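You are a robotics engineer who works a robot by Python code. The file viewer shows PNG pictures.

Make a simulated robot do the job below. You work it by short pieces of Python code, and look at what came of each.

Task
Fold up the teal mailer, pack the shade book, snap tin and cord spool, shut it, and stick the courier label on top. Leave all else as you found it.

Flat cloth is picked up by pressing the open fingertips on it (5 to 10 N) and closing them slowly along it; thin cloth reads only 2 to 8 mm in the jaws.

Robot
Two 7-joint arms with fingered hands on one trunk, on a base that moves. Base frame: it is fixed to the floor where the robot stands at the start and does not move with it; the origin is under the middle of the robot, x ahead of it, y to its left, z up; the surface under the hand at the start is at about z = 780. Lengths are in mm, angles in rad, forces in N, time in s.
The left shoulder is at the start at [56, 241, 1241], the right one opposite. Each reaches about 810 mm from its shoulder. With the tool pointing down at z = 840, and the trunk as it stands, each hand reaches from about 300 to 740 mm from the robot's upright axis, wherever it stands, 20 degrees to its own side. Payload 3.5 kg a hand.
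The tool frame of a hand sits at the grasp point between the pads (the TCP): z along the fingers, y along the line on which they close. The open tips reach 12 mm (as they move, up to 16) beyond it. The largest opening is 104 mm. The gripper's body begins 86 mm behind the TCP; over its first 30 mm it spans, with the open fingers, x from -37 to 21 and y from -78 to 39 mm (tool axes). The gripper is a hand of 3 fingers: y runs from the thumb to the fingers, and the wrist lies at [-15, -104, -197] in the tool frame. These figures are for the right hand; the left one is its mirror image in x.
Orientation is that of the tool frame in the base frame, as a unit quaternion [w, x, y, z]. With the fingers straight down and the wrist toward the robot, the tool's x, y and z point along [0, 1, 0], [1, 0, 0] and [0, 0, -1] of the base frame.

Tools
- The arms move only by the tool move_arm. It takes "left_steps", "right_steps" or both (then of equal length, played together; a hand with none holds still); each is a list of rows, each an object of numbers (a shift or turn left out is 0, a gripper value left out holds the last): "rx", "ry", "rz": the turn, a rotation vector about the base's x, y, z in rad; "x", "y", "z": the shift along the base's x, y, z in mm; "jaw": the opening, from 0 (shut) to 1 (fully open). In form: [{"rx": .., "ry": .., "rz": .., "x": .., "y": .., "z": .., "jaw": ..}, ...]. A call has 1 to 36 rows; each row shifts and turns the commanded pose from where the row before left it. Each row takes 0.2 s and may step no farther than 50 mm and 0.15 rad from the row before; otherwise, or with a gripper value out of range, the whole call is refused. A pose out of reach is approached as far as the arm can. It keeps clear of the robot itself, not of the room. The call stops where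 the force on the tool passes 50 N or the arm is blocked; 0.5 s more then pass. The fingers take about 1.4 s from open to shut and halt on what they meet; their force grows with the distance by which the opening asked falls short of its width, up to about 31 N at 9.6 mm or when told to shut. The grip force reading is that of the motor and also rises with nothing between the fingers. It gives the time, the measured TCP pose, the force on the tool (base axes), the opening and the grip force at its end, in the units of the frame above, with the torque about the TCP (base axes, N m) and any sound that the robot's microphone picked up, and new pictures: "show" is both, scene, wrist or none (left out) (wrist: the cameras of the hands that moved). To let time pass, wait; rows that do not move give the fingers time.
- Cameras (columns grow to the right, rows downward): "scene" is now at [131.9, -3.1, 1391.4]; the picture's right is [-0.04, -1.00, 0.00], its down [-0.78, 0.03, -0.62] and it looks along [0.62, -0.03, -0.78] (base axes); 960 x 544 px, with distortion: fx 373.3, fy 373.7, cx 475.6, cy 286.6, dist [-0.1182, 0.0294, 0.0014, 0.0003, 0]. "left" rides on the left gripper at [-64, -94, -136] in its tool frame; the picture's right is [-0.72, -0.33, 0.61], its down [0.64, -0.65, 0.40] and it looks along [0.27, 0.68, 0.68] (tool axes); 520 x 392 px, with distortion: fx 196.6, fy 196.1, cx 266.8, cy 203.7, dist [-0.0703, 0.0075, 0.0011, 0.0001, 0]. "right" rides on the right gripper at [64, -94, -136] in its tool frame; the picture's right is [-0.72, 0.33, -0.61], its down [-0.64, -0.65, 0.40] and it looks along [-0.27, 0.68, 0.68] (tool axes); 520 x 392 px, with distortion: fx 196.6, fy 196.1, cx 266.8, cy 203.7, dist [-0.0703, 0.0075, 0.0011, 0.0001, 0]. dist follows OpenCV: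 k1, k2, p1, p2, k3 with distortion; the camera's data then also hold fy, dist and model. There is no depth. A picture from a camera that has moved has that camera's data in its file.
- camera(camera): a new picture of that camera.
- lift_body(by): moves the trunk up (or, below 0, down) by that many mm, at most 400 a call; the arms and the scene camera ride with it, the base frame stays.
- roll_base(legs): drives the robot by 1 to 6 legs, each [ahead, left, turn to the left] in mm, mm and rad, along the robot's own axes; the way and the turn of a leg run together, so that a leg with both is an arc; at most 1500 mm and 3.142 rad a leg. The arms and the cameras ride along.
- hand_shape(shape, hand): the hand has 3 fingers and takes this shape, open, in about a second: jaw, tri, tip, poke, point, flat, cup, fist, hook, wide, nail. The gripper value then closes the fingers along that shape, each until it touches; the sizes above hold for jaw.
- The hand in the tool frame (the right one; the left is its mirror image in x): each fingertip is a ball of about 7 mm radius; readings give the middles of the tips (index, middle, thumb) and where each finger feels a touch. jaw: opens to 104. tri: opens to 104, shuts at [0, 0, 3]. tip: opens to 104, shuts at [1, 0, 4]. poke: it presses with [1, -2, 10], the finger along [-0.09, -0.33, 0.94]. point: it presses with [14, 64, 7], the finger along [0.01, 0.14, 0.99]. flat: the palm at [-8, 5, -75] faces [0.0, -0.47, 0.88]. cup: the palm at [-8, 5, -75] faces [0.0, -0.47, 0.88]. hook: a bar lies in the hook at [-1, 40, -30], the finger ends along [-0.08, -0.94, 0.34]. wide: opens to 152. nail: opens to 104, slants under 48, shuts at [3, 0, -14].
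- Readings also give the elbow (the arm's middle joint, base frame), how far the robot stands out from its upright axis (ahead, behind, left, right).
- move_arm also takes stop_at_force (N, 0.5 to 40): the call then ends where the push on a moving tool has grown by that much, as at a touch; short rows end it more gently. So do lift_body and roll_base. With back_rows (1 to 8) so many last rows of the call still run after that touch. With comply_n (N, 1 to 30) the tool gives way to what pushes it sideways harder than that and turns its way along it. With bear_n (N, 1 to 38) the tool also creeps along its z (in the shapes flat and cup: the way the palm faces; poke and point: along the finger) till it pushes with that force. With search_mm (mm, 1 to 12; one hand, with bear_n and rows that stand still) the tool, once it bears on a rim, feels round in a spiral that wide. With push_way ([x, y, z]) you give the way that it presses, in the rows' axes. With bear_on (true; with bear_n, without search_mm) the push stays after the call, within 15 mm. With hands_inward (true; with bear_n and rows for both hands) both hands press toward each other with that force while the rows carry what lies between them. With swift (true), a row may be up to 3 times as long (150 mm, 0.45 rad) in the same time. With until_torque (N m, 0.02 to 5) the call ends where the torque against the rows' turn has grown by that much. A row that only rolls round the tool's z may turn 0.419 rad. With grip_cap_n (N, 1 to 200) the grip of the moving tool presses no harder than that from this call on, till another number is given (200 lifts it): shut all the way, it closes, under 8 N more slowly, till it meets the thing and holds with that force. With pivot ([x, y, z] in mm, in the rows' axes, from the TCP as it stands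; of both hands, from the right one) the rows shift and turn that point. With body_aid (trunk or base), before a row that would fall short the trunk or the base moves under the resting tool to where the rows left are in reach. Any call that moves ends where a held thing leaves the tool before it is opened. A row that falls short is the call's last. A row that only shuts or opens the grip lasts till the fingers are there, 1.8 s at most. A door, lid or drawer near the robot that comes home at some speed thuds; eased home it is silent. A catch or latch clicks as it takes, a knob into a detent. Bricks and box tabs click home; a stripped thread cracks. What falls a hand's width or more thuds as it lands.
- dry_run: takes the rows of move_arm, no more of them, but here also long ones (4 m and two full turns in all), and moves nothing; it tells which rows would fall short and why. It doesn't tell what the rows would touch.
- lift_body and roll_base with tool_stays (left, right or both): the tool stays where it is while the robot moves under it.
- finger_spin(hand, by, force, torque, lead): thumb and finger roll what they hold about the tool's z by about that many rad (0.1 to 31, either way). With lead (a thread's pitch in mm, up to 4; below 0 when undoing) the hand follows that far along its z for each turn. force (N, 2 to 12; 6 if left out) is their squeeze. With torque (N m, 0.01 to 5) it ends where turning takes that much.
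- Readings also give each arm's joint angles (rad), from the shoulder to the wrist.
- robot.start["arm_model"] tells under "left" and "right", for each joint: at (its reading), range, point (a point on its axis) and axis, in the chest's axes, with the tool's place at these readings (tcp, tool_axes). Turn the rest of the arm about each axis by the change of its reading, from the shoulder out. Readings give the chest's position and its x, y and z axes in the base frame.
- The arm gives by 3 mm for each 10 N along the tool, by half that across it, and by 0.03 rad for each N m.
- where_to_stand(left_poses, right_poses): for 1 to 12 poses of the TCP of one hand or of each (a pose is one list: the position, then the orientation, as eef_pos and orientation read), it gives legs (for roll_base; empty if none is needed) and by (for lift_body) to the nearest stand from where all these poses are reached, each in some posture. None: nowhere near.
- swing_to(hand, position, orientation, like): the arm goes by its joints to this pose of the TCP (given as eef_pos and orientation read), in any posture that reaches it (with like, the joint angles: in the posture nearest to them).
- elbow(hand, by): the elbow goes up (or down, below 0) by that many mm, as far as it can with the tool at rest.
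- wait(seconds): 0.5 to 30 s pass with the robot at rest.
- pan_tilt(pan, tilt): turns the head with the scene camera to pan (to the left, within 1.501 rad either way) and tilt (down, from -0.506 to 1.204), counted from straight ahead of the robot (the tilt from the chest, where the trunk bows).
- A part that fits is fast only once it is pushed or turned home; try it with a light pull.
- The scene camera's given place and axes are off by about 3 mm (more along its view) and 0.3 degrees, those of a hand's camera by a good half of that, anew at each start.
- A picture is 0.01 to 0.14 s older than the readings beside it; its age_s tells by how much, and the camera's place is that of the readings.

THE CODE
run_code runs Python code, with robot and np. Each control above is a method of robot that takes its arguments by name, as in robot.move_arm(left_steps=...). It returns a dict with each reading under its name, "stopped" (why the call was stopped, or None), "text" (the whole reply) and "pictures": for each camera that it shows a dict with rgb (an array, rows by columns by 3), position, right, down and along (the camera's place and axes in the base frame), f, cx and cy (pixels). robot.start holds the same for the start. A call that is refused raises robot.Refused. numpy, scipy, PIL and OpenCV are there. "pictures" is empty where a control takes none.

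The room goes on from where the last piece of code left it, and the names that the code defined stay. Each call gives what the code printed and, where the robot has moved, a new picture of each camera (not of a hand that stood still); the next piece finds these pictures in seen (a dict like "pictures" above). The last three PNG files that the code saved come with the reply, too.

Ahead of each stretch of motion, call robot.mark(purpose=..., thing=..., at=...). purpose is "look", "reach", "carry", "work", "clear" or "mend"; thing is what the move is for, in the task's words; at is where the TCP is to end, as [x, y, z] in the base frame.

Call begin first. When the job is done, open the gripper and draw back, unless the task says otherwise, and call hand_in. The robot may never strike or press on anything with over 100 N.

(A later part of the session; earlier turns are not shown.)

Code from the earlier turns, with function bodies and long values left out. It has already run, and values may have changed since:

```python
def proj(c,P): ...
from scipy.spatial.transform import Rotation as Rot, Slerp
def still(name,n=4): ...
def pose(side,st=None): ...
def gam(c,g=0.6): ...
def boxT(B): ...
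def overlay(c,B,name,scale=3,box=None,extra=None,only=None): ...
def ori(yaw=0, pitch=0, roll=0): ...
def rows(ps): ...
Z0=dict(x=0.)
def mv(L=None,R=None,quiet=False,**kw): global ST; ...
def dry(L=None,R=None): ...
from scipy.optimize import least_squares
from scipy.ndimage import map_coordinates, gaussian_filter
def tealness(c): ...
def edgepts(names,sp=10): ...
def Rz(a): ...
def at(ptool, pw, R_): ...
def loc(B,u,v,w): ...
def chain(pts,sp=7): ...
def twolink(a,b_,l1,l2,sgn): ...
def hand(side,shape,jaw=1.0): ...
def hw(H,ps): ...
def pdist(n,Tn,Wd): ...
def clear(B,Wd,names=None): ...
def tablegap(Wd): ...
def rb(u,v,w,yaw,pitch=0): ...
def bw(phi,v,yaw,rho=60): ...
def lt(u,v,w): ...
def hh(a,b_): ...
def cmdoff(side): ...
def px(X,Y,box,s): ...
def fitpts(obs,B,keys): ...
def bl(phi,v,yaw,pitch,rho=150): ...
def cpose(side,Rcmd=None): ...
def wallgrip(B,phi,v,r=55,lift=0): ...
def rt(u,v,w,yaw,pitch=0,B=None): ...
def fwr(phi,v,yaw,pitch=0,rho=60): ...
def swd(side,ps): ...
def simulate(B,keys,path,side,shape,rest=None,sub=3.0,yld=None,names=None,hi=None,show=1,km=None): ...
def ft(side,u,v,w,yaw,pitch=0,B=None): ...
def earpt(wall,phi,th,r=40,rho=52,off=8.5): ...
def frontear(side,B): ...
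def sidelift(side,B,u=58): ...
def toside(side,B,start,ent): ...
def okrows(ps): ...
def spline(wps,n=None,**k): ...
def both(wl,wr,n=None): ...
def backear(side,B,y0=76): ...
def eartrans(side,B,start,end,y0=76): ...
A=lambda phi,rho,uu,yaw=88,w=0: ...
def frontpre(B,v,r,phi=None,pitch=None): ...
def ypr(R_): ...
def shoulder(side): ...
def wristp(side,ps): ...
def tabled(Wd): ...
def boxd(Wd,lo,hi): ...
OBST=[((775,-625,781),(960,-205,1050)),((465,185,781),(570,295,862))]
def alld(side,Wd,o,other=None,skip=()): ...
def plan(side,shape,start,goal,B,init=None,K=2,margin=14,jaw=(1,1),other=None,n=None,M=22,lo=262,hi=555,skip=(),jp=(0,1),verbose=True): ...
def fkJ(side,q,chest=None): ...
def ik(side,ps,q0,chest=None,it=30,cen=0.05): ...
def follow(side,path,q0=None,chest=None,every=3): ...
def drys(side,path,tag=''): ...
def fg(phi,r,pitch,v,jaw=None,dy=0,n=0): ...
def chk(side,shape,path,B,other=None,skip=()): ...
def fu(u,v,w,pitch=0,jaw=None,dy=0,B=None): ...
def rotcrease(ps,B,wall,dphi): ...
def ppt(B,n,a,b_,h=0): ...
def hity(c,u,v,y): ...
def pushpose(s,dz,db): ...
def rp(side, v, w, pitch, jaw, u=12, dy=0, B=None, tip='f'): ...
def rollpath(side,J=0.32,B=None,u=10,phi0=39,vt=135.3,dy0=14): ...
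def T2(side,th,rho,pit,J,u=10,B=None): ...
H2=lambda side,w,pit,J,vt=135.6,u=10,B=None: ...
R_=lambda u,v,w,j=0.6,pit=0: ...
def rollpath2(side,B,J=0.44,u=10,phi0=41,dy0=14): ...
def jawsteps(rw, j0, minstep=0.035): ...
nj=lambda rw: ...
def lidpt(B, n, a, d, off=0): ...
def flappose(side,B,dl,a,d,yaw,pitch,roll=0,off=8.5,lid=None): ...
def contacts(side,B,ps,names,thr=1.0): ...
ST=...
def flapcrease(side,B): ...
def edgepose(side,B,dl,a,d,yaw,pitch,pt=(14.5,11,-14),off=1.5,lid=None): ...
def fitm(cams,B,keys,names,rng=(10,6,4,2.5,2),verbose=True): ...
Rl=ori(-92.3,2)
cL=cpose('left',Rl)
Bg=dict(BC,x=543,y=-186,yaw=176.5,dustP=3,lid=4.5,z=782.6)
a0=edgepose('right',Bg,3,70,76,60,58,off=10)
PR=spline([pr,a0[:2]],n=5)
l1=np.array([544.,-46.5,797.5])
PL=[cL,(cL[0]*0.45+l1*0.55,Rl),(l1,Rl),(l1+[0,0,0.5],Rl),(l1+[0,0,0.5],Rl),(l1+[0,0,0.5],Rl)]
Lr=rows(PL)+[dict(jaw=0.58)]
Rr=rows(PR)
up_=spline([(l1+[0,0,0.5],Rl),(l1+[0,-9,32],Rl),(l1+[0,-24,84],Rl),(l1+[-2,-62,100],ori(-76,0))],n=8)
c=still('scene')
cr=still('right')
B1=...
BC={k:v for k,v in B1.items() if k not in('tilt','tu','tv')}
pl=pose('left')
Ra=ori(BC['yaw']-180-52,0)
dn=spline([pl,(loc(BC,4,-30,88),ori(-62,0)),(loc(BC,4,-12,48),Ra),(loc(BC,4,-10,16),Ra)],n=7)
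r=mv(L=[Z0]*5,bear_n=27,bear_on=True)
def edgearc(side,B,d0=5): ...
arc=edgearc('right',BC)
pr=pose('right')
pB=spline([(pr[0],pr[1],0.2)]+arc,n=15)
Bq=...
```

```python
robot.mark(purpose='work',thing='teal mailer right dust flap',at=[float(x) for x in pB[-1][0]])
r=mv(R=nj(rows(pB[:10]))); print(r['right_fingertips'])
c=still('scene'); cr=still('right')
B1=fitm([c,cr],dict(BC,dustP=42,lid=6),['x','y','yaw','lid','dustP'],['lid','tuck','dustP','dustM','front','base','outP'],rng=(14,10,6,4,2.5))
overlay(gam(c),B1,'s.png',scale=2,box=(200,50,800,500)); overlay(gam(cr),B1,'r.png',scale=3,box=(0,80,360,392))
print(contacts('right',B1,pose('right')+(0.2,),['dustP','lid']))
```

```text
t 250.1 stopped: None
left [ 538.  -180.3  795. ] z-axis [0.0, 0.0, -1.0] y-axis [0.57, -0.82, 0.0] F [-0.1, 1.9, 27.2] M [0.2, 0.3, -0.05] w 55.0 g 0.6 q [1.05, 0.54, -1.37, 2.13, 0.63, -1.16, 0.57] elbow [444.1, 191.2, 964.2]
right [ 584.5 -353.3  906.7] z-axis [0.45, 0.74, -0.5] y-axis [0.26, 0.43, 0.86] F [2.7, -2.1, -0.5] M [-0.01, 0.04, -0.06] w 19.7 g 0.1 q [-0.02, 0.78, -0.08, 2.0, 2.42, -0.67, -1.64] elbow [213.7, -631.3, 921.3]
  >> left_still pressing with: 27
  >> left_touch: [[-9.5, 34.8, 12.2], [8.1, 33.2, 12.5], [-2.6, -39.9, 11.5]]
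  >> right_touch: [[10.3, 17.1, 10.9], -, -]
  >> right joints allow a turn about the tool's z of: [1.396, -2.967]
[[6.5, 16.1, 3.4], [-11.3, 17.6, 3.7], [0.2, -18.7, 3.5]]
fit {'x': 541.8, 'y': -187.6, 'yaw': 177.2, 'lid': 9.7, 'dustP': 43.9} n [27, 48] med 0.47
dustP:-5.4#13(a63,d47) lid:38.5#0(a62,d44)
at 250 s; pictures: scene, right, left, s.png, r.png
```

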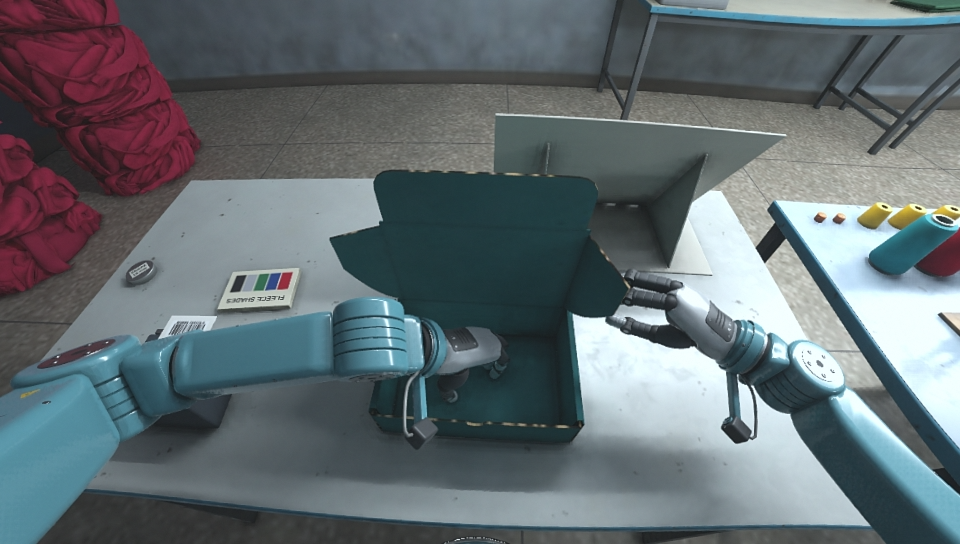

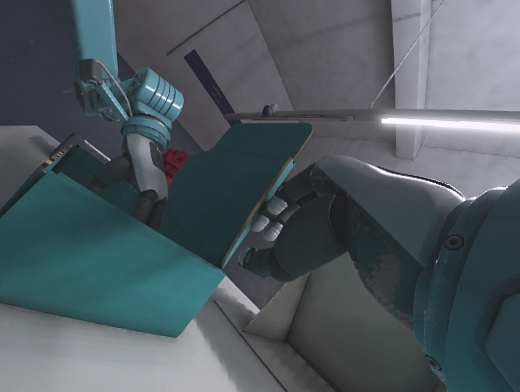

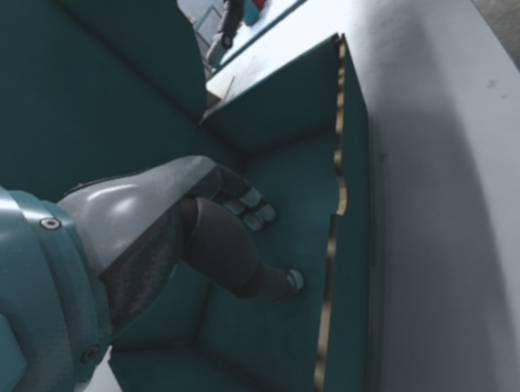

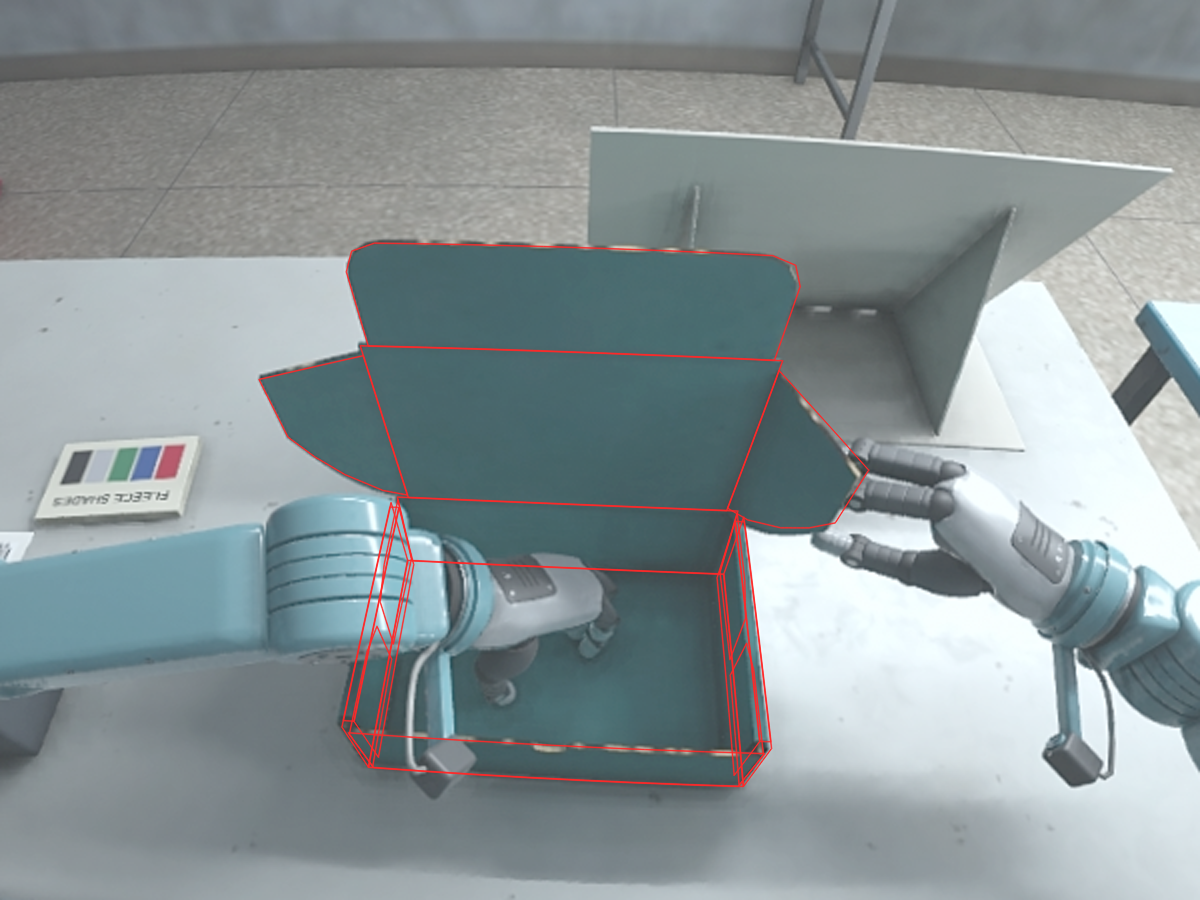

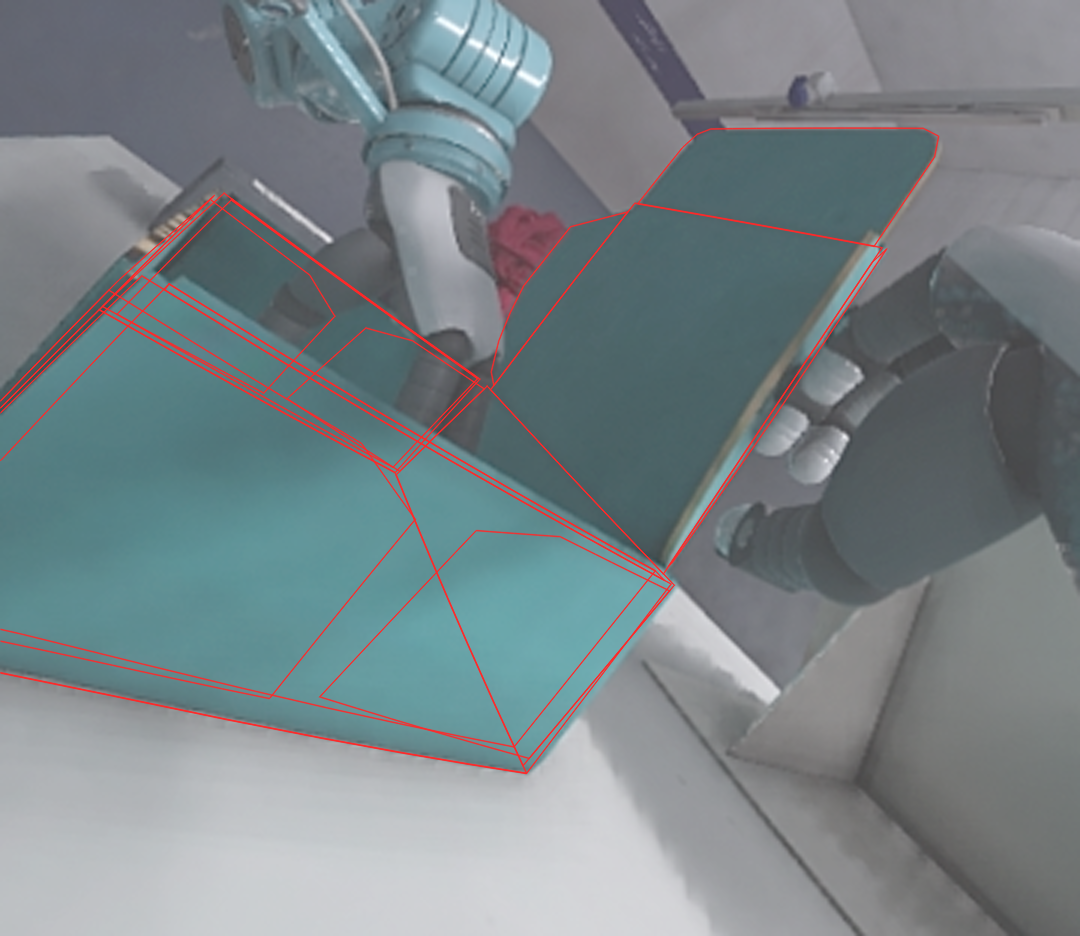

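```python
r=mv(R=nj(rows(pB[9:]))); 
c=still('scene'); cr=still('right')
B1=fitm([c,cr],dict(BC,dustP=102,lid=5),['x','y','yaw','lid','dustP'],['lid','tuck','dustP','dustM','front','base','outP'],rng=(10,6,4,2.5))
overlay(gam(c),B1,'s.png',scale=2,box=(200,50,800,500))
BT=dict(BC,x=540.8,y=-187.3,yaw=177.1,dustP=55,lid=4.5)
def tuckfork(B,rot,r=21,v=72,jaw=0.14,lead=5):
    R0=ori(B['yaw']-180,B['back']+B['lid']-90+lead); cr_=lidpt(dict(B,tuck=0),'tuck',0,v); p0=lidpt(dict(B,tuck=0),'tuck',r,v)
    Q=Rot.from_rotvec(Rz(B['yaw'])@np.array([0,1.,0])*np.radians(rot)).as_matrix()
    return (cr_+Q@(p0-cr_),Q@R0,jaw)
LW=hw(hand('left','jaw',0.58),pose('left'))
preT=tuckfork(BT,0,r=92,jaw=0.2)
rot_=[tuckfork(BT,0,r=92,jaw=0.2),tuckfork(BT,0,r=55,jaw=0.14),tuckfork(BT,0,r=24,jaw=0.1)]+[tuckfork(BT,t,jaw=0.1) for t in np.linspace(8,82,11)]
Bs,_=simulate(BT,['tuck'],rot_,'right','jaw',show=2)
for p in rot_[-4:]: print(ypr(p[1]).round(),hh(hw(hand('right','jaw',0.1),p),LW),clear(BT,hw(hand('right','jaw',0.1),p),['front','topP','dustP']),swd('right',p))
pr=pose('right'); relp=edgepose('right',BT,42,84,74,62,58,pt=(14.5,21,-14),off=8)[:2]+(0.2,)
relR=spline([(pr[0],pr[1],0.2),edgepose('right',BT,66,78,68,64,60,pt=(14.5,21,-14))[:2]+(0.2,),relp],n=5)
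trT=plan('right','jaw',relp,preT,BT,jaw=(0.2,0.2),other=LW,init=[(loc(BT,-40,210,260),ori(45,40)),(loc(BT,-75,130,360),ori(15,15))])
drys('right',relR+trT[1:]+rot_[1:]); follow('right',relR+trT[1:]+rot_[1:],every=5)
```

```text
t 251.8 stopped: None
left [ 538.3 -178.7  793.9] z-axis [0.01, -0.0, -1.0] y-axis [0.57, -0.82, 0.01] F [0.4, 0.9, 25.1] M [0.2, 0.3, -0.04] w 55.6 g 0.7 q [1.05, 0.55, -1.37, 2.13, 0.62, -1.15, 0.57] elbow [440.1, 191.1, 963.9]
right [ 572.  -307.5  913.6] z-axis [0.4, 0.77, -0.5] y-axis [0.23, 0.45, 0.87] F [-0.3, -1.3, 0.5] M [0.02, 0.01, -0.02] w 20.8 g 0.0 q [0.05, 0.77, -0.21, 2.07, 2.34, -0.6, -1.57] elbow [228.9, -629.0, 914.5]
  >> left_still pressing with: 27
  >> left_touch: [[-8.1, 35.5, 11.8], [7.7, 36.4, 10.7], [-2.6, -39.0, 11.4]]
  >> right_touch: [[10.1, 20.2, 11.9], -, -]
  >> right joints allow a turn about the tool's z of: [1.222, -3.491]
fit {'x': 539.8, 'y': -187.7, 'yaw': 177.0, 'lid': 5.9, 'dustP': 98.3} n [24, 19] med 0.25
2 {'tuck': 0} [] table 251 swd 322
4 {'tuck': 10} [('tuck', 23)] table 244 swd 272
6 {'tuck': 25} [('tuck', 23)] table 240 swd 239
8 {'tuck': 40} [('tuck', 23)] table 235 swd 231
10 {'tuck': 55} [('tuck', 23)] table 182 swd 250
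12 {'tuck': 69} [('tuck', 23)] table 121 swd 289
[-3. 65.  0.] 34 {'front': 118.1, 'topP': 121.3, 'dustP': 34.5} 250
[-3. 73.  0.] 19 {'front': 90.2, 'topP': 93.5, 'dustP': 34.2} 267
[-3. 80.  0.] 14 {'front': 60.7, 'topP': 65.4, 'dustP': 33.9} 289
[-3. 87.  0.] 20 {'front': 30.7, 'topP': 37.4, 'dustP': 33.5} 313
14 rows dustP:18/359 dustP:18/340 dustP:19/320 dustP:20/300 dustP:21/282 dustP:22/269 tuck:27/263 tuck:24/263 tuck:23/269 tuck:18/280 tuck:15/293 tuck:14/306 tuck:15/320 tuck:14/333 tuck:15/347
 right hand would fall short: row 26, 27, 30, 31, 32 (row 26: joint 4, 6 at its end (1 is at the shoulder); short by 2.0 mm and 0.052 rad; another posture of the arm reaches the last pose; with body_aid the robot looks for a place from which the rows are in rea
0 [0.04, 0.74, -0.19, 2.07, 2.3, -0.62, -1.54] err 0 elbow [ 227. -623.  911.]
5 [-0.02, 0.7, 0.05, 2.01, 2.23, -0.78, -1.42] err 0 elbow [ 213. -619.  909.]
10 [0.51, 1.29, -0.36, 2.38, 1.2, -0.52, 0.24] err 0 elbow [ 286. -710. 1060.]
15 [1.48, 0.76, -0.74, 2.29, 1.09, -1.72, 0.96] err 0 elbow [ 461. -615. 1097.]
20 [1.95, 0.51, -1.33, 2.13, 1.14, -1.81, 1.55] err 0 elbow [ 501. -545. 1199.]
25 [2.06, 0.41, -1.84, 2.49, 0.54, -1.94, 2.05] err 1 elbow [ 506. -518. 1219.]
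26 [2.18, 0.29, -2.04, 2.49, 0.47, -1.99, 2.26] err 10 elbow [ 506. -485. 1248.]
27 [2.38, 0.03, -2.3, 2.49, 0.56, -1.99, 2.65] err 11 elbow [ 486. -409. 1300.]
28 [2.48, -0.27, -2.47, 2.49, 0.7, -1.99, 2.98] err 7 elbow [ 459. -325. 1312.]
29 [2.4, -0.38, -2.55, 2.48, 0.72, -1.99, 2.98] err 65 elbow [ 464. -295. 1284.]
30 [2.27, -0.38, -2.55, 2.45, 0.73, -1.99, 2.98] err 122 elbow [ 480. -295. 1255.]
31 [2.16, -0.38, -2.55, 2.44, 0.75, -1.99, 2.98] err 184 elbow [ 491. -295. 1225.]
32 [2.05, -0.38, -2.55, 2.45, 0.81, -1.99, 2.98] err 251 elbow [ 499. -295. 1196.]
at 252 s; pictures: scene, right, s.png
```

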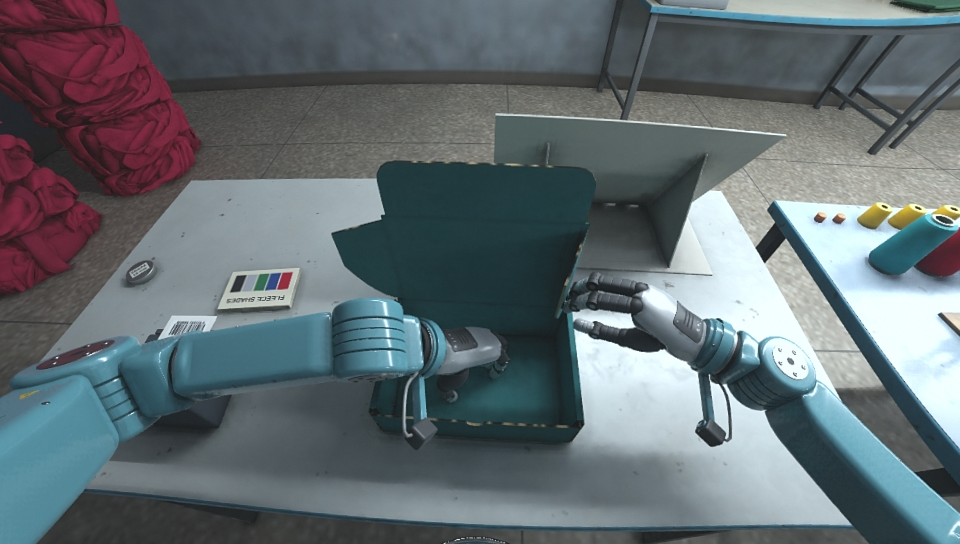

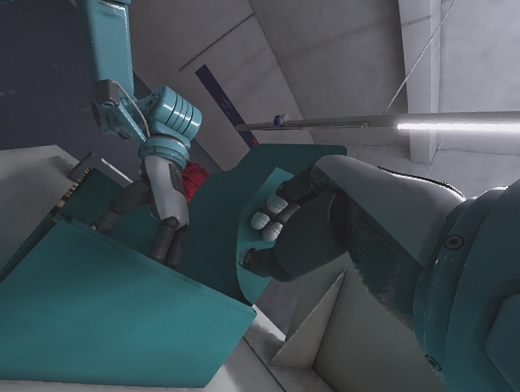

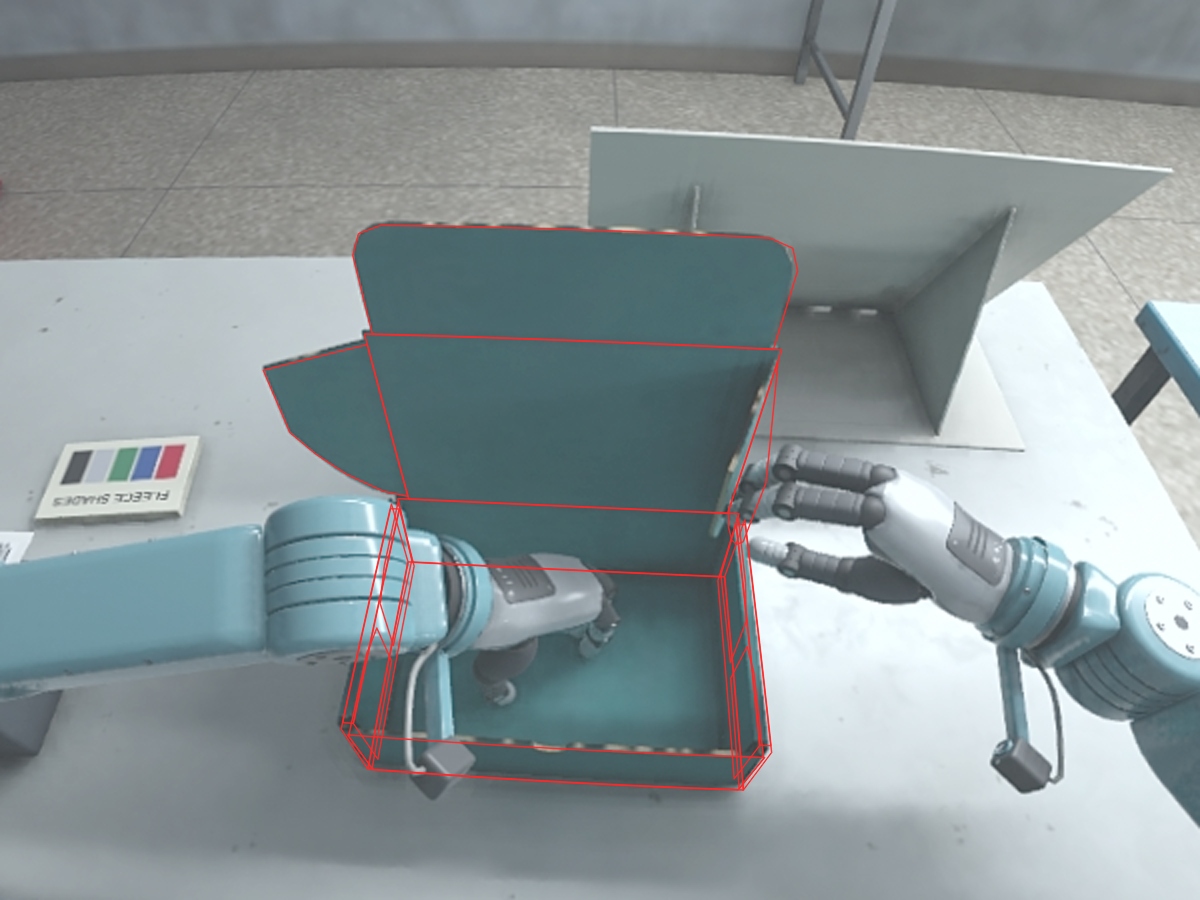

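```python
def sidefork(B,tau,psi,ins=0,jaw=0.3,t=24,rt=14,vt=86,n=9.0,side='right'):
    Bq=dict(B,tuck=tau); o=boxT(Bq)['tuck'][0]; sg=1 if side=='right' else -1
    er,ev,en=-o[:,0],sg*o[:,1],o[:,2]; t=np.radians(t); ps_=np.radians(psi)
    z=-np.cos(t)*ev-np.sin(t)*er; p=np.cos(t)*er-np.sin(t)*ev; y=np.cos(ps_)*p-np.sin(ps_)*en
    R_=np.c_[np.cross(y,z),y,z]; h=7+52*jaw
    return (lidpt(Bq,'tuck',rt,sg*vt,-n)-R_@np.array([0,-h,2.5])-z*ins,R_,jaw)
JT=0.3
insT=[sidefork(BT,0,52,ins=62,n=15.5,rt=19),sidefork(BT,0,52,ins=30,n=15.5,rt=19),sidefork(BT,0,50,ins=3,n=14.5,rt=18)]
rotT=[insT[-1],sidefork(BT,0,35,n=10,rt=15)]+[sidefork(BT,ta,28,n=7,rt=14+ta*0.03) for ta in (6,26,46,66,88)]
pI=spline(insT,n=4); pT=spline(rotT,n=16)
chk('right','jaw',pI,BT,other=LW)
Bs,_=simulate(dict(BT,back=80,lid=BT['lid']+BT['back']-80,x=BT['x']-8.1),['tuck'],pT,'right','jaw',show=2)
Bs,_=simulate(BT,['lid','tuck'],pT,'right','jaw',show=2,km={'lid':4},names=['lid','tuck'])
print(contacts('right',Bs,pT[-1],['dustP','lid','tuck']))
trT=plan('right','jaw',relp,insT[0],BT,jaw=(0.2,JT),other=LW,init=[(loc(BT,-45,205,190),ori(70,62)),(loc(BT,-70,185,280),ori(80,62,-20))])
drys('right',relR+trT[1:]+pI[1:]+pT[1:]); follow('right',relR+trT[1:]+pI[1:]+pT[1:],every=5)
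print([round(boxd(hw(hand('right','jaw',JT),p),(792,-625,1000),(950,-205,1050)).min()) for p in pT[::2]])
```

```text
tuck:22/333 tuck:14/331 tuck:8/328 tuck:5/328 tuck:4/329
2 {'tuck': 0} [] table 214 swd 348
4 {'tuck': 2} [('tuck', 28)] table 204 swd 366
6 {'tuck': 15} [('tuck', 28)] table 195 swd 367
8 {'tuck': 30} [('tuck', 28)] table 186 swd 367
10 {'tuck': 45} [('tuck', 28)] table 163 swd 371
12 {'tuck': 59} [('tuck', 28)] table 140 swd 377
14 {'tuck': 73} [('tuck', 28), ('dustP', 32)] table 121 swd 385
16 {'tuck': 85} [('tuck', 28), ('dustP', 32)] table 111 swd 392
2 {'lid': 4, 'tuck': 0} [] table 214 swd 348
4 {'lid': 2, 'tuck': 10} [('tuck', 28)] table 204 swd 366
6 {'lid': 2, 'tuck': 25} [('tuck', 28)] table 195 swd 367
8 {'lid': 2, 'tuck': 39} [('tuck', 28)] table 186 swd 367
10 {'lid': 1, 'tuck': 53} [('tuck', 28)] table 163 swd 371
12 {'lid': 1, 'tuck': 68} [('tuck', 28)] table 140 swd 377
14 {'lid': 0, 'tuck': 81} [('tuck', 28), ('dustP', 32)] table 121 swd 385
16 {'lid': 0, 'tuck': 90} [('tuck', 28), ('dustP', 32)] table 111 swd 392
dustP:-10.3#32(a141,d41) lid:19.8#25(a151,d-28) tuck:-2.3#28(a197,d-7)
9 rows dustP:18/359 dustP:16/348 dustP:15/338 dustP:14/333 dustP:20/331 dustP:19/330 tuck:19/330 tuck:17/330 tuck:19/332 tuck:22/333
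 every row is in reach
0 [0.04, 0.74, -0.19, 2.07, 2.3, -0.62, -1.54] err 0 elbow [ 227. -623.  911.]
5 [-0.02, 0.7, 0.05, 2.01, 2.23, -0.78, -1.42] err 0 elbow [ 213. -619.  909.]
10 [0.3, 0.97, -0.12, 2.14, 2.13, -0.53, -0.56] err 0 elbow [ 279. -669.  969.]
15 [0.58, 1.04, -0.34, 2.13, 2.04, -0.45, 0.02] err 0 elbow [ 317. -679. 1002.]
20 [0.59, 0.79, -0.38, 2.06, 1.99, -0.55, -0.28] err 0 elbow [ 342. -630.  948.]
25 [0.49, 0.48, -0.13, 1.98, 2.08, -0.93, -1.04] err 0 elbow [ 338. -559.  891.]
30 [0.44, 0.29, 0.01, 1.93, 2.11, -1.26, -1.7] err 0 elbow [ 331. -510.  867.]
34 [0.45, 0.23, 0.04, 1.87, 2.1, -1.48, -2.15] err 0 elbow [ 335. -491.  863.]
[116, 123, 137, 155, 165, 165, 162, 157, 152]
at 252 s; pictures: scene
```

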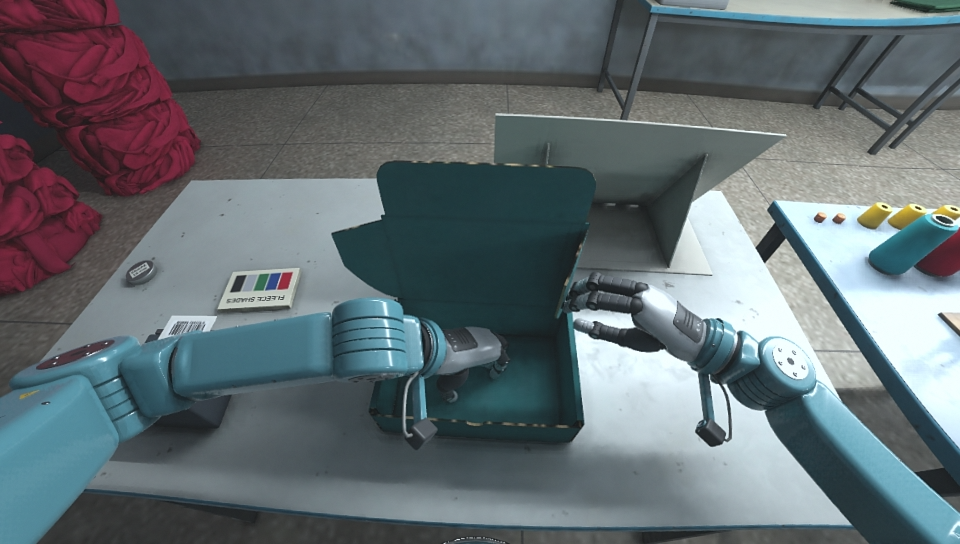

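```python
JT=0.35
SF=lambda tau,psi,B=None,**k: sidefork(B or BT,tau,psi,**{**dict(jaw=JT,t=20),**k})
in0=SF(0,48,ins=58,n=17,rt=14)
pr=pose('right'); relR=spline([(pr[0],pr[1],0.2),edgepose('right',BT,66,78,68,64,60,pt=(14.5,21,-14))[:2]+(0.2,),relp],n=5)
trT=plan('right','jaw',relp,in0,BT,jaw=(0.2,JT),other=LW,init=[(loc(BT,-45,205,190),ori(70,62)),(loc(BT,-70,185,280),ori(80,62,-20))])
robot.mark(purpose='reach',thing='teal mailer tuck flap',at=[float(x) for x in in0[0]])
r=mv(R=jawsteps(rows(relR+trT[1:]),0.2,0.07))
c=still('scene'); cr=still('right')
B1=fitm([c,cr],dict(BT),['x','y','yaw','lid','dustP'],['lid','tuck','dustP','dustM','front','base','outP'],rng=(10,6,4,2.5))
overlay(gam(c),B1,'s.png',scale=2,box=(200,50,800,500)); overlay(gam(cr),B1,'r.png',scale=2)
```

```text
9 rows dustP:18/359 dustP:16/354 dustP:15/350 dustP:14/348 dustP:20/347 dustP:16/346 dustP:18/345 tuck:16/344 tuck:16/343 tuck:19/343
t 255.7 stopped: None
left [ 538.4 -178.9  793.9] z-axis [0.01, -0.01, -1.0] y-axis [0.57, -0.82, 0.01] F [-0.3, 2.3, 27.9] M [0.16, 0.3, -0.06] w 55.7 g 1.1 q [1.05, 0.54, -1.37, 2.13, 0.62, -1.15, 0.57] elbow [440.1, 191.1, 963.9]
right [ 624.3 -327.  1069.5] z-axis [0.05, 0.94, -0.34] y-axis [0.75, 0.19, 0.64] F [-0.1, 0.2, 0.2] M [-0.02, 0.02, -0.04] w 34.5 g 0.1 q [0.56, 1.06, -0.39, 2.08, 2.45, -0.42, -0.44] elbow [309.9, -681.5, 1003.5]
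  >> left_still pressing with: 27
  >> left_touch: [[-8.3, 35.4, 11.7], [7.0, 36.3, 12.5], [-2.8, -39.4, 10.8]]
  >> right joints allow a turn about the tool's z of: [0.349, -2.967]
fit {'x': 539.5, 'y': -187.9, 'yaw': 177.5, 'lid': 2.5, 'dustP': 57.1} n [15, 34] med 0.48
at 256 s; pictures: scene, right, s.png, r.png
```

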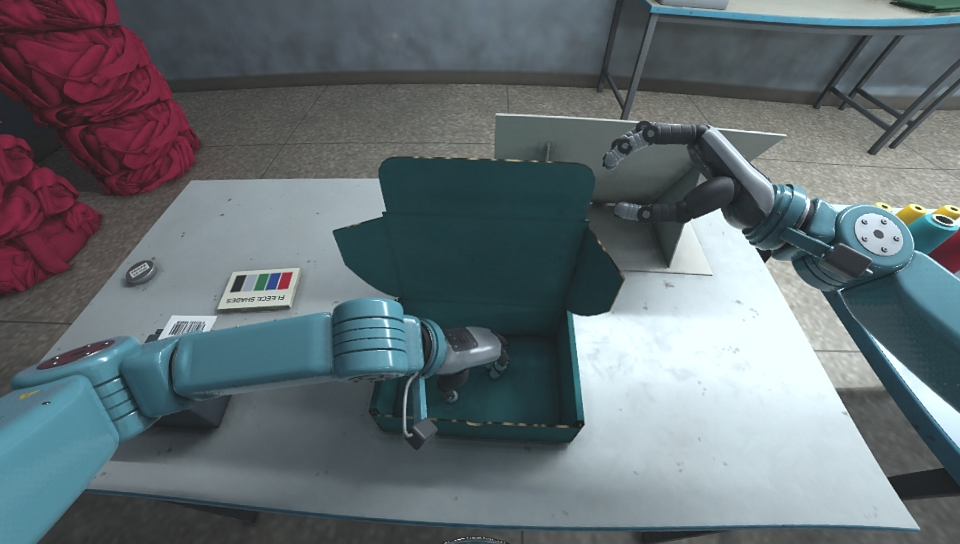

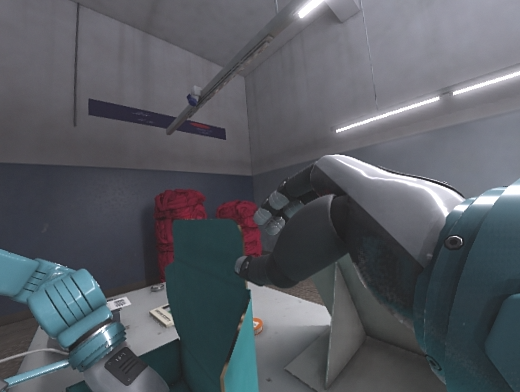

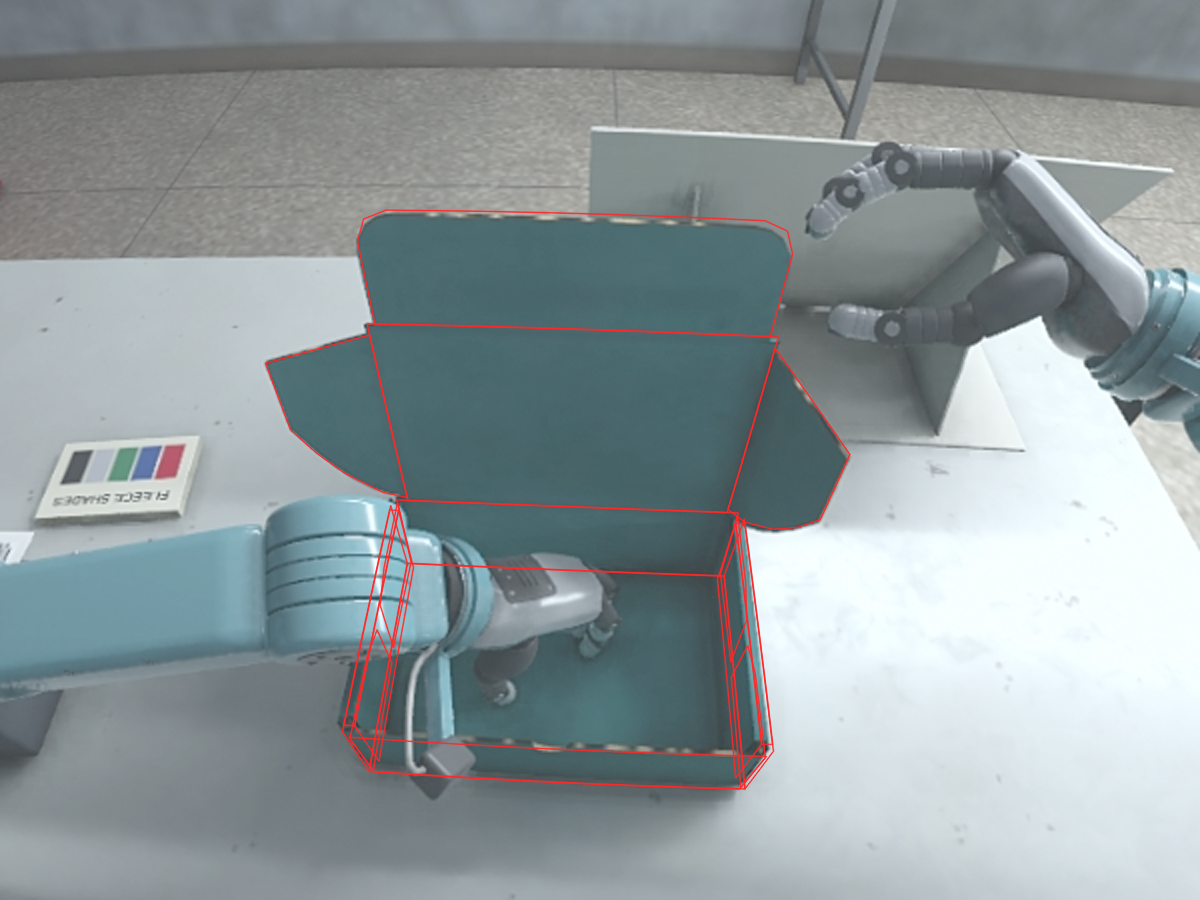

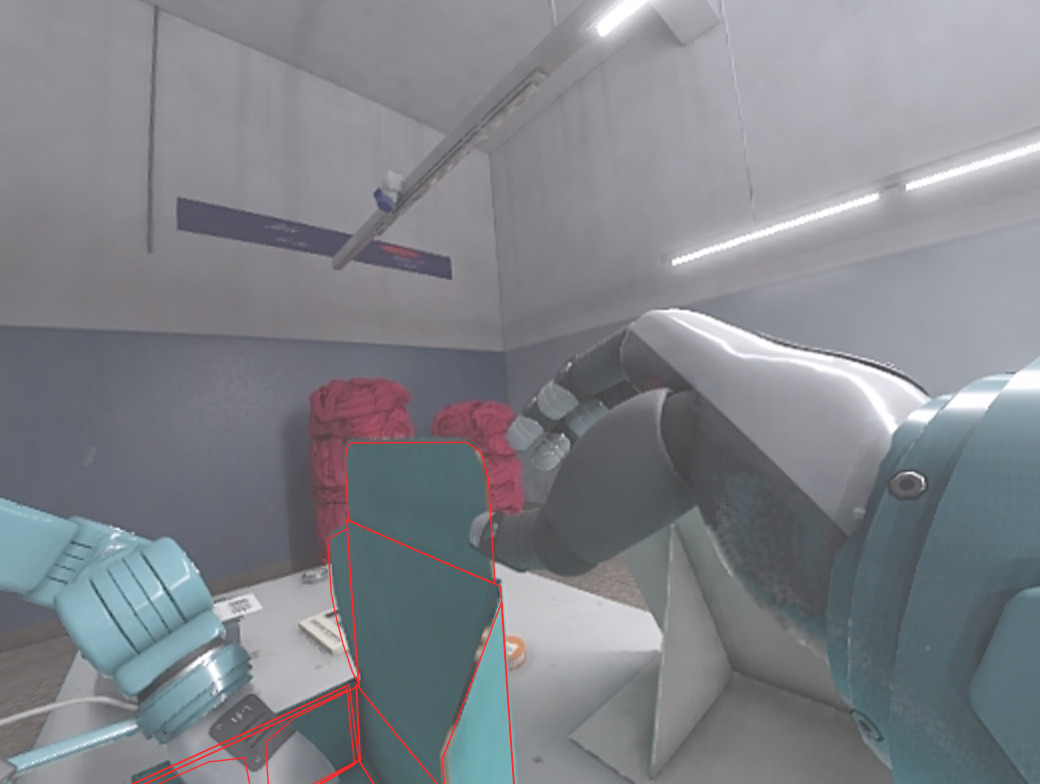

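```python
BT.update(x=539.7,y=-187.7,yaw=177.2,lid=3.2,dustP=57)
pr=pose('right')
pI=spline([(pr[0],pr[1],JT),SF(0,48,ins=28,n=17,rt=14),SF(0,46,ins=3,n=16,rt=13)],n=4)
pT=spline([pI[-1],SF(0,32,n=10.5,rt=10),SF(5,23,n=6.5,rt=8),SF(26,22,n=6,rt=9),SF(50,22,n=6,rt=11),SF(74,22,n=6,rt=14)],n=16)
chk('right','jaw',pI,BT)
print(contacts('right',dict(BT,tuck=68),pT[-1],['dustP','lid','tuck']))
drys('right',pI+pT[1:])
robot.mark(purpose='work',thing='teal mailer tuck flap',at=[float(x) for x in pT[-1][0]])
r=mv(R=nj(rows(pI+pT[1:]))); print(r['right_fingertips'])
c=still('scene'); cr=still('right')
B1=fitm([c,cr],dict(BT,tuck=62),['lid','tuck'],['lid','tuck','dustP','dustM'],rng=(16,10,6,4,2.5))
overlay(gam(c),B1,'s.png',scale=2,box=(200,50,800,500)); overlay(gam(cr),B1,'r.png',scale=2)
```

```text
tuck:16/345 tuck:11/344 tuck:8/341 tuck:6/342 tuck:5/343
dustP:-3.5#31(a153,d26) lid:6.1#25(a157,d-28) tuck:-8.5#15(a229,d-30)
 every row is in reach
t 260.2 stopped: None
left [ 538.5 -179.   793.9] z-axis [0.01, -0.01, -1.0] y-axis [0.57, -0.82, 0.01] F [0.6, 2.1, 26.5] M [0.16, 0.31, -0.02] w 55.6 g 1.0 q [1.05, 0.54, -1.37, 2.13, 0.62, -1.15, 0.57] elbow [440.1, 191.1, 963.9]
right [ 590.6 -271.7 1032.4] z-axis [0.38, 0.92, -0.11] y-axis [-0.7, 0.36, 0.62] F [-0.7, -0.2, -2.9] M [-0.07, 0.47, -0.26] w 34.5 g 0.1 q [0.52, 0.42, -0.13, 1.83, 2.28, -1.32, -2.05] elbow [349.7, -546.9, 885.5]
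  >> left_still pressing with: 27
  >> left_touch: [[-9.6, 35.5, 11.6], [7.2, 35.7, 11.8], [-2.1, -41.4, 11.2]]
  >> right_touch: [[11.8, 22.8, 4.4], -, [-4.2, -25.8, 4.6]]
  >> right joints allow a turn about the tool's z of: [2.094, -1.745]
[[6.1, 24.1, 4.9], [-11.2, 24.9, 3.2], [0.3, -27.3, 3.6]]
fit {'lid': 4.8, 'tuck': 72.8} n [17, 44] med 0.32
at 261 s; pictures: scene, right, s.png, r.png
```

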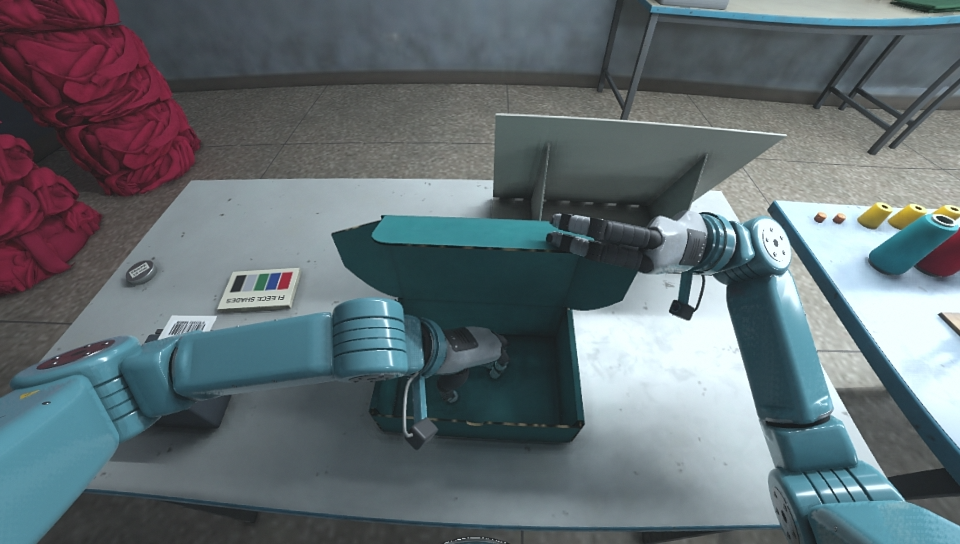

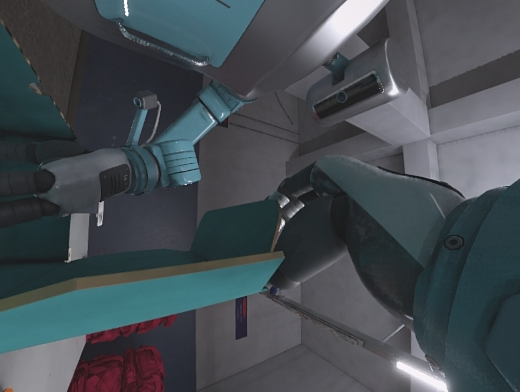

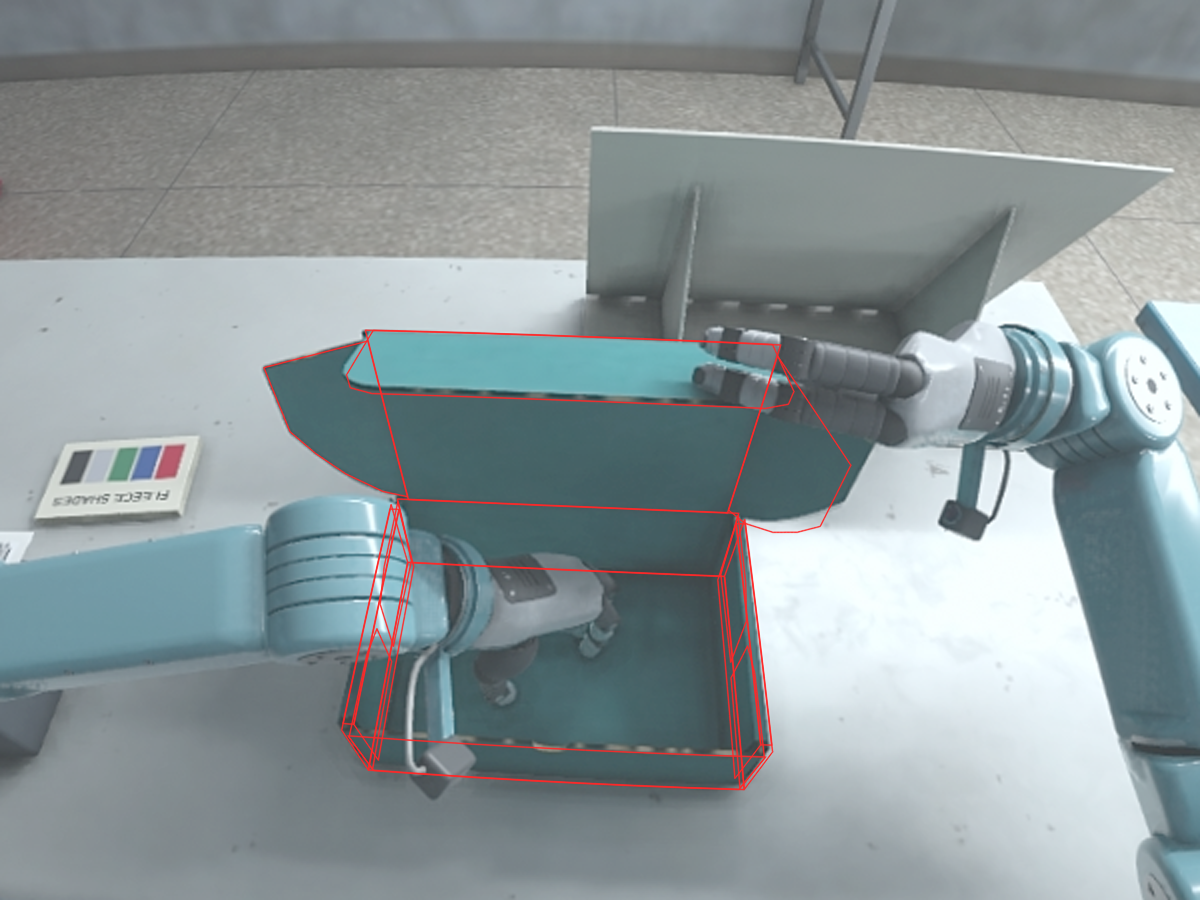

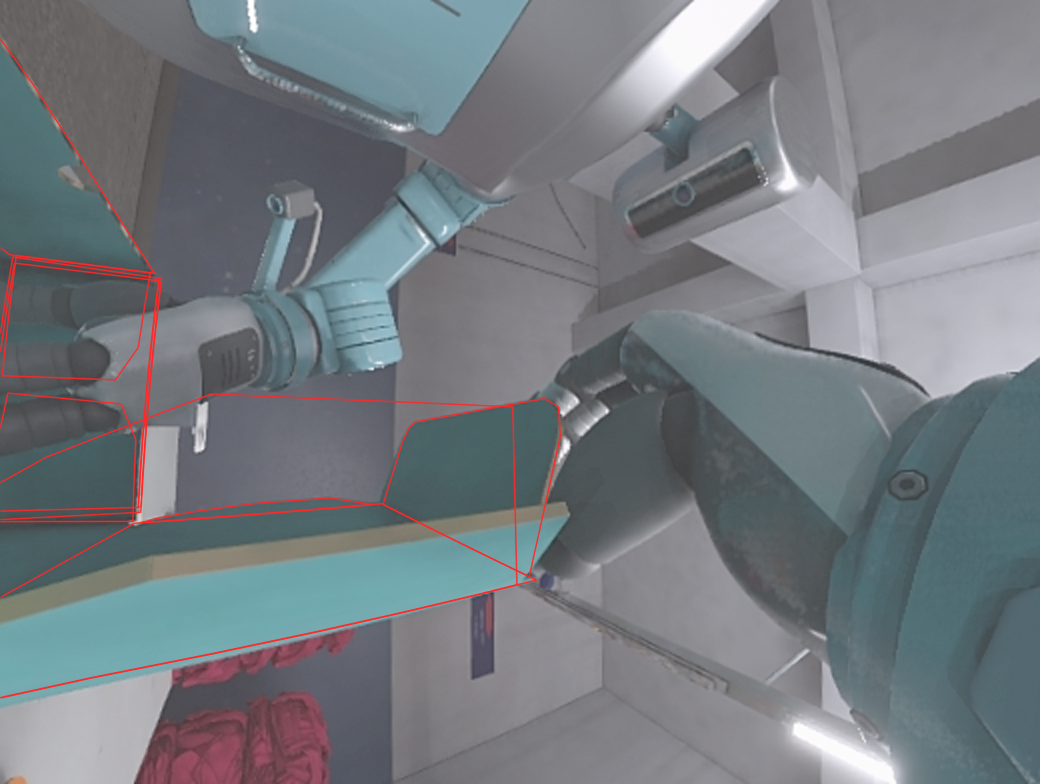

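```python
BT.update(tuck=38,dustP=48,lid=3.5)
def flappose(side,B,dl,a,d,yaw,pitch,roll=0,off=8.5,lid=None,jaw=0.2):
    sg=1 if side=='right' else -1; n='dustP' if sg>0 else 'dustM'; Bq=dict(B); Bq[n]=dl
    if lid is not None: Bq['lid']=lid
    R_=Rot.from_rotvec(Rz(B['yaw'])@np.array([0,-1.,0])*np.radians(roll)).as_matrix()@ori(B['yaw']-180+sg*yaw,pitch)
    p,_=at((6*sg,7+52*jaw,3.7),lidpt(Bq,n,a,d,off),R_); return (p,R_,jaw)
F=lambda dl,a,d,yaw,pit,roll,**k: flappose('left',BT,dl,a,d,yaw,pit,roll,**k)
appL=F(0,66,84,82,46,12,off=14)
arcL=[appL,F(0,65,62,84,46,13,off=15),F(4,65,55,84,46,13,lid=5.5),F(24,65,53,82,46,12,lid=7.5),F(48,66,52,76,46,8,lid=8),F(76,67,52,70,46,3,lid=6),F(107,68,52,66,46,0,lid=4.5)]
pBL=spline(arcL,n=16); Bq=dict(BT,lid=6)
for i in range(0,16,4):
    Bq,_=simulate(Bq,['dustM'],pBL[i:i+5],'left','jaw',rest={'dustM':0},yld={'dustM':200},show=0); print(round(Bq['dustM']),contacts('left',Bq,pBL[i+4],['dustM','lid','topM']),np.round(wristp('left',pBL[i+4])))
OBST[1]=((465,185,781),(600,295,862)); OBST[0]=((792,-625,781),(960,-205,1050))
Ra=ori(BT['yaw']-180-52,0); cL=cpose('left',Ra); pl=pose('left')
upL=(loc(BT,8,-24,100),ori(-58,4),0.45)
trL=plan('left','jaw',upL,appL,BT,jaw=(0.45,0.2),jp=(0,0.6),init=[(loc(BT,10,-150,150),ori(-65,25)),(loc(BT,-50,-240,150),ori(-75,42))])
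pathL=[(cL[0],Ra,None),(pl[0]+[0,0,4],Ra,None),(loc(BT,5,-12,42),Ra,None),(loc(BT,6,-16,72),ori(-56,2),None)]+trL
pr=pose('right')
unr=spline([(pr[0],pr[1],JT),SF(56,26,n=8,rt=12),SF(40,38,n=13,rt=14,ins=3),SF(38,46,n=16,rt=14,ins=30),SF(38,46,n=16,rt=14,ins=62)],n=7)
chk('right','jaw',unr[3:],BT)
Rb=ori(BT['yaw']-180+56,0); preR=(loc(BT,8,24,92),Rb,0.58)
trR=plan('right','jaw',unr[-1],preR,BT,jaw=(JT,0.58),init=[(loc(BT,20,190,250),ori(75,45,-10)),(loc(BT,40,100,160),ori(62,10))])
pathR=unr+trR[1:]+spline([preR,(loc(BT,4,10,16),Rb,0.58)],n=3)[1:]
print(len(pathL),len(pathR),okrows(pathL),okrows(pathR))
print([hh(hw(hand('left','jaw',0.4),pathL[min(i,len(pathL)-1)]),hw(hand('right','jaw',0.5),pathR[i])) for i in range(len(pathR))])
dry(L=jawsteps(rows(pathL),0.58,0.1),R=jawsteps(rows(pathR),JT,0.1))
```

```text
8 dustM:-0.0#13(a65,d54) lid:46.2#13(a65,d55) topM:69.6#13(a-73,d46) [652. 206. 977.]
43 dustM:-0.2#13(a65,d54) lid:36.9#5(a99,d48) topM:61.9#25(a-108,d30) [594. 197. 979.]
68 dustM:-0.2#13(a66,d53) lid:29.2#5(a103,d32) topM:48.7#25(a-125,d48) [548. 178. 980.]
110 dustM:-0.7#5(a108,d30) lid:20.7#5(a108,d-1) topM:34.3#25(a-129,d83) [516. 139. 980.]
9 rows lid:44/286 topM:41/273 topM:19/267 outM:16/274 outM:37/298 dustM:29/336 dustM:16/380 dustM:15/425 dustM:18/464 dustM:13/494
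tuck:-5/393 tuck:-6/388 tuck:-7/382 tuck:-0/374 tuck:4/363 tuck:8/353 tuck:22/351
13 rows tuck:22/351 tuck:17/341 tuck:14/330 dustP:13/319 tuck:17/307 tuck:14/296 tuck:26/284 dustP:34/274 dustP:31/266 dustP:35/262 dustP:35/263 topP:40/267 lid:43/275 lid:41/285
14 26 True True
[139, 133, 133, 129, 115, 128, 148, 181, 240, 297, 322, 332, 330, 318, 305, 291, 276, 257, 235, 215, 197, 184, 174, 174, 180, 186]
DRY: every row is in reach
left fingertips at the last pose, as now bent (base frame): [[656.0, -6.0, 936.0], [672.0, -7.0, 936.0], [647.0, 44.0, 889.0]]
right fingertips at the last pose, as now bent (base frame): [[546.0, -174.0, 796.0], [559.0, -184.0, 796.0], [519.0, -219.0, 797.0]]
at 261 s; pictures: scene
```

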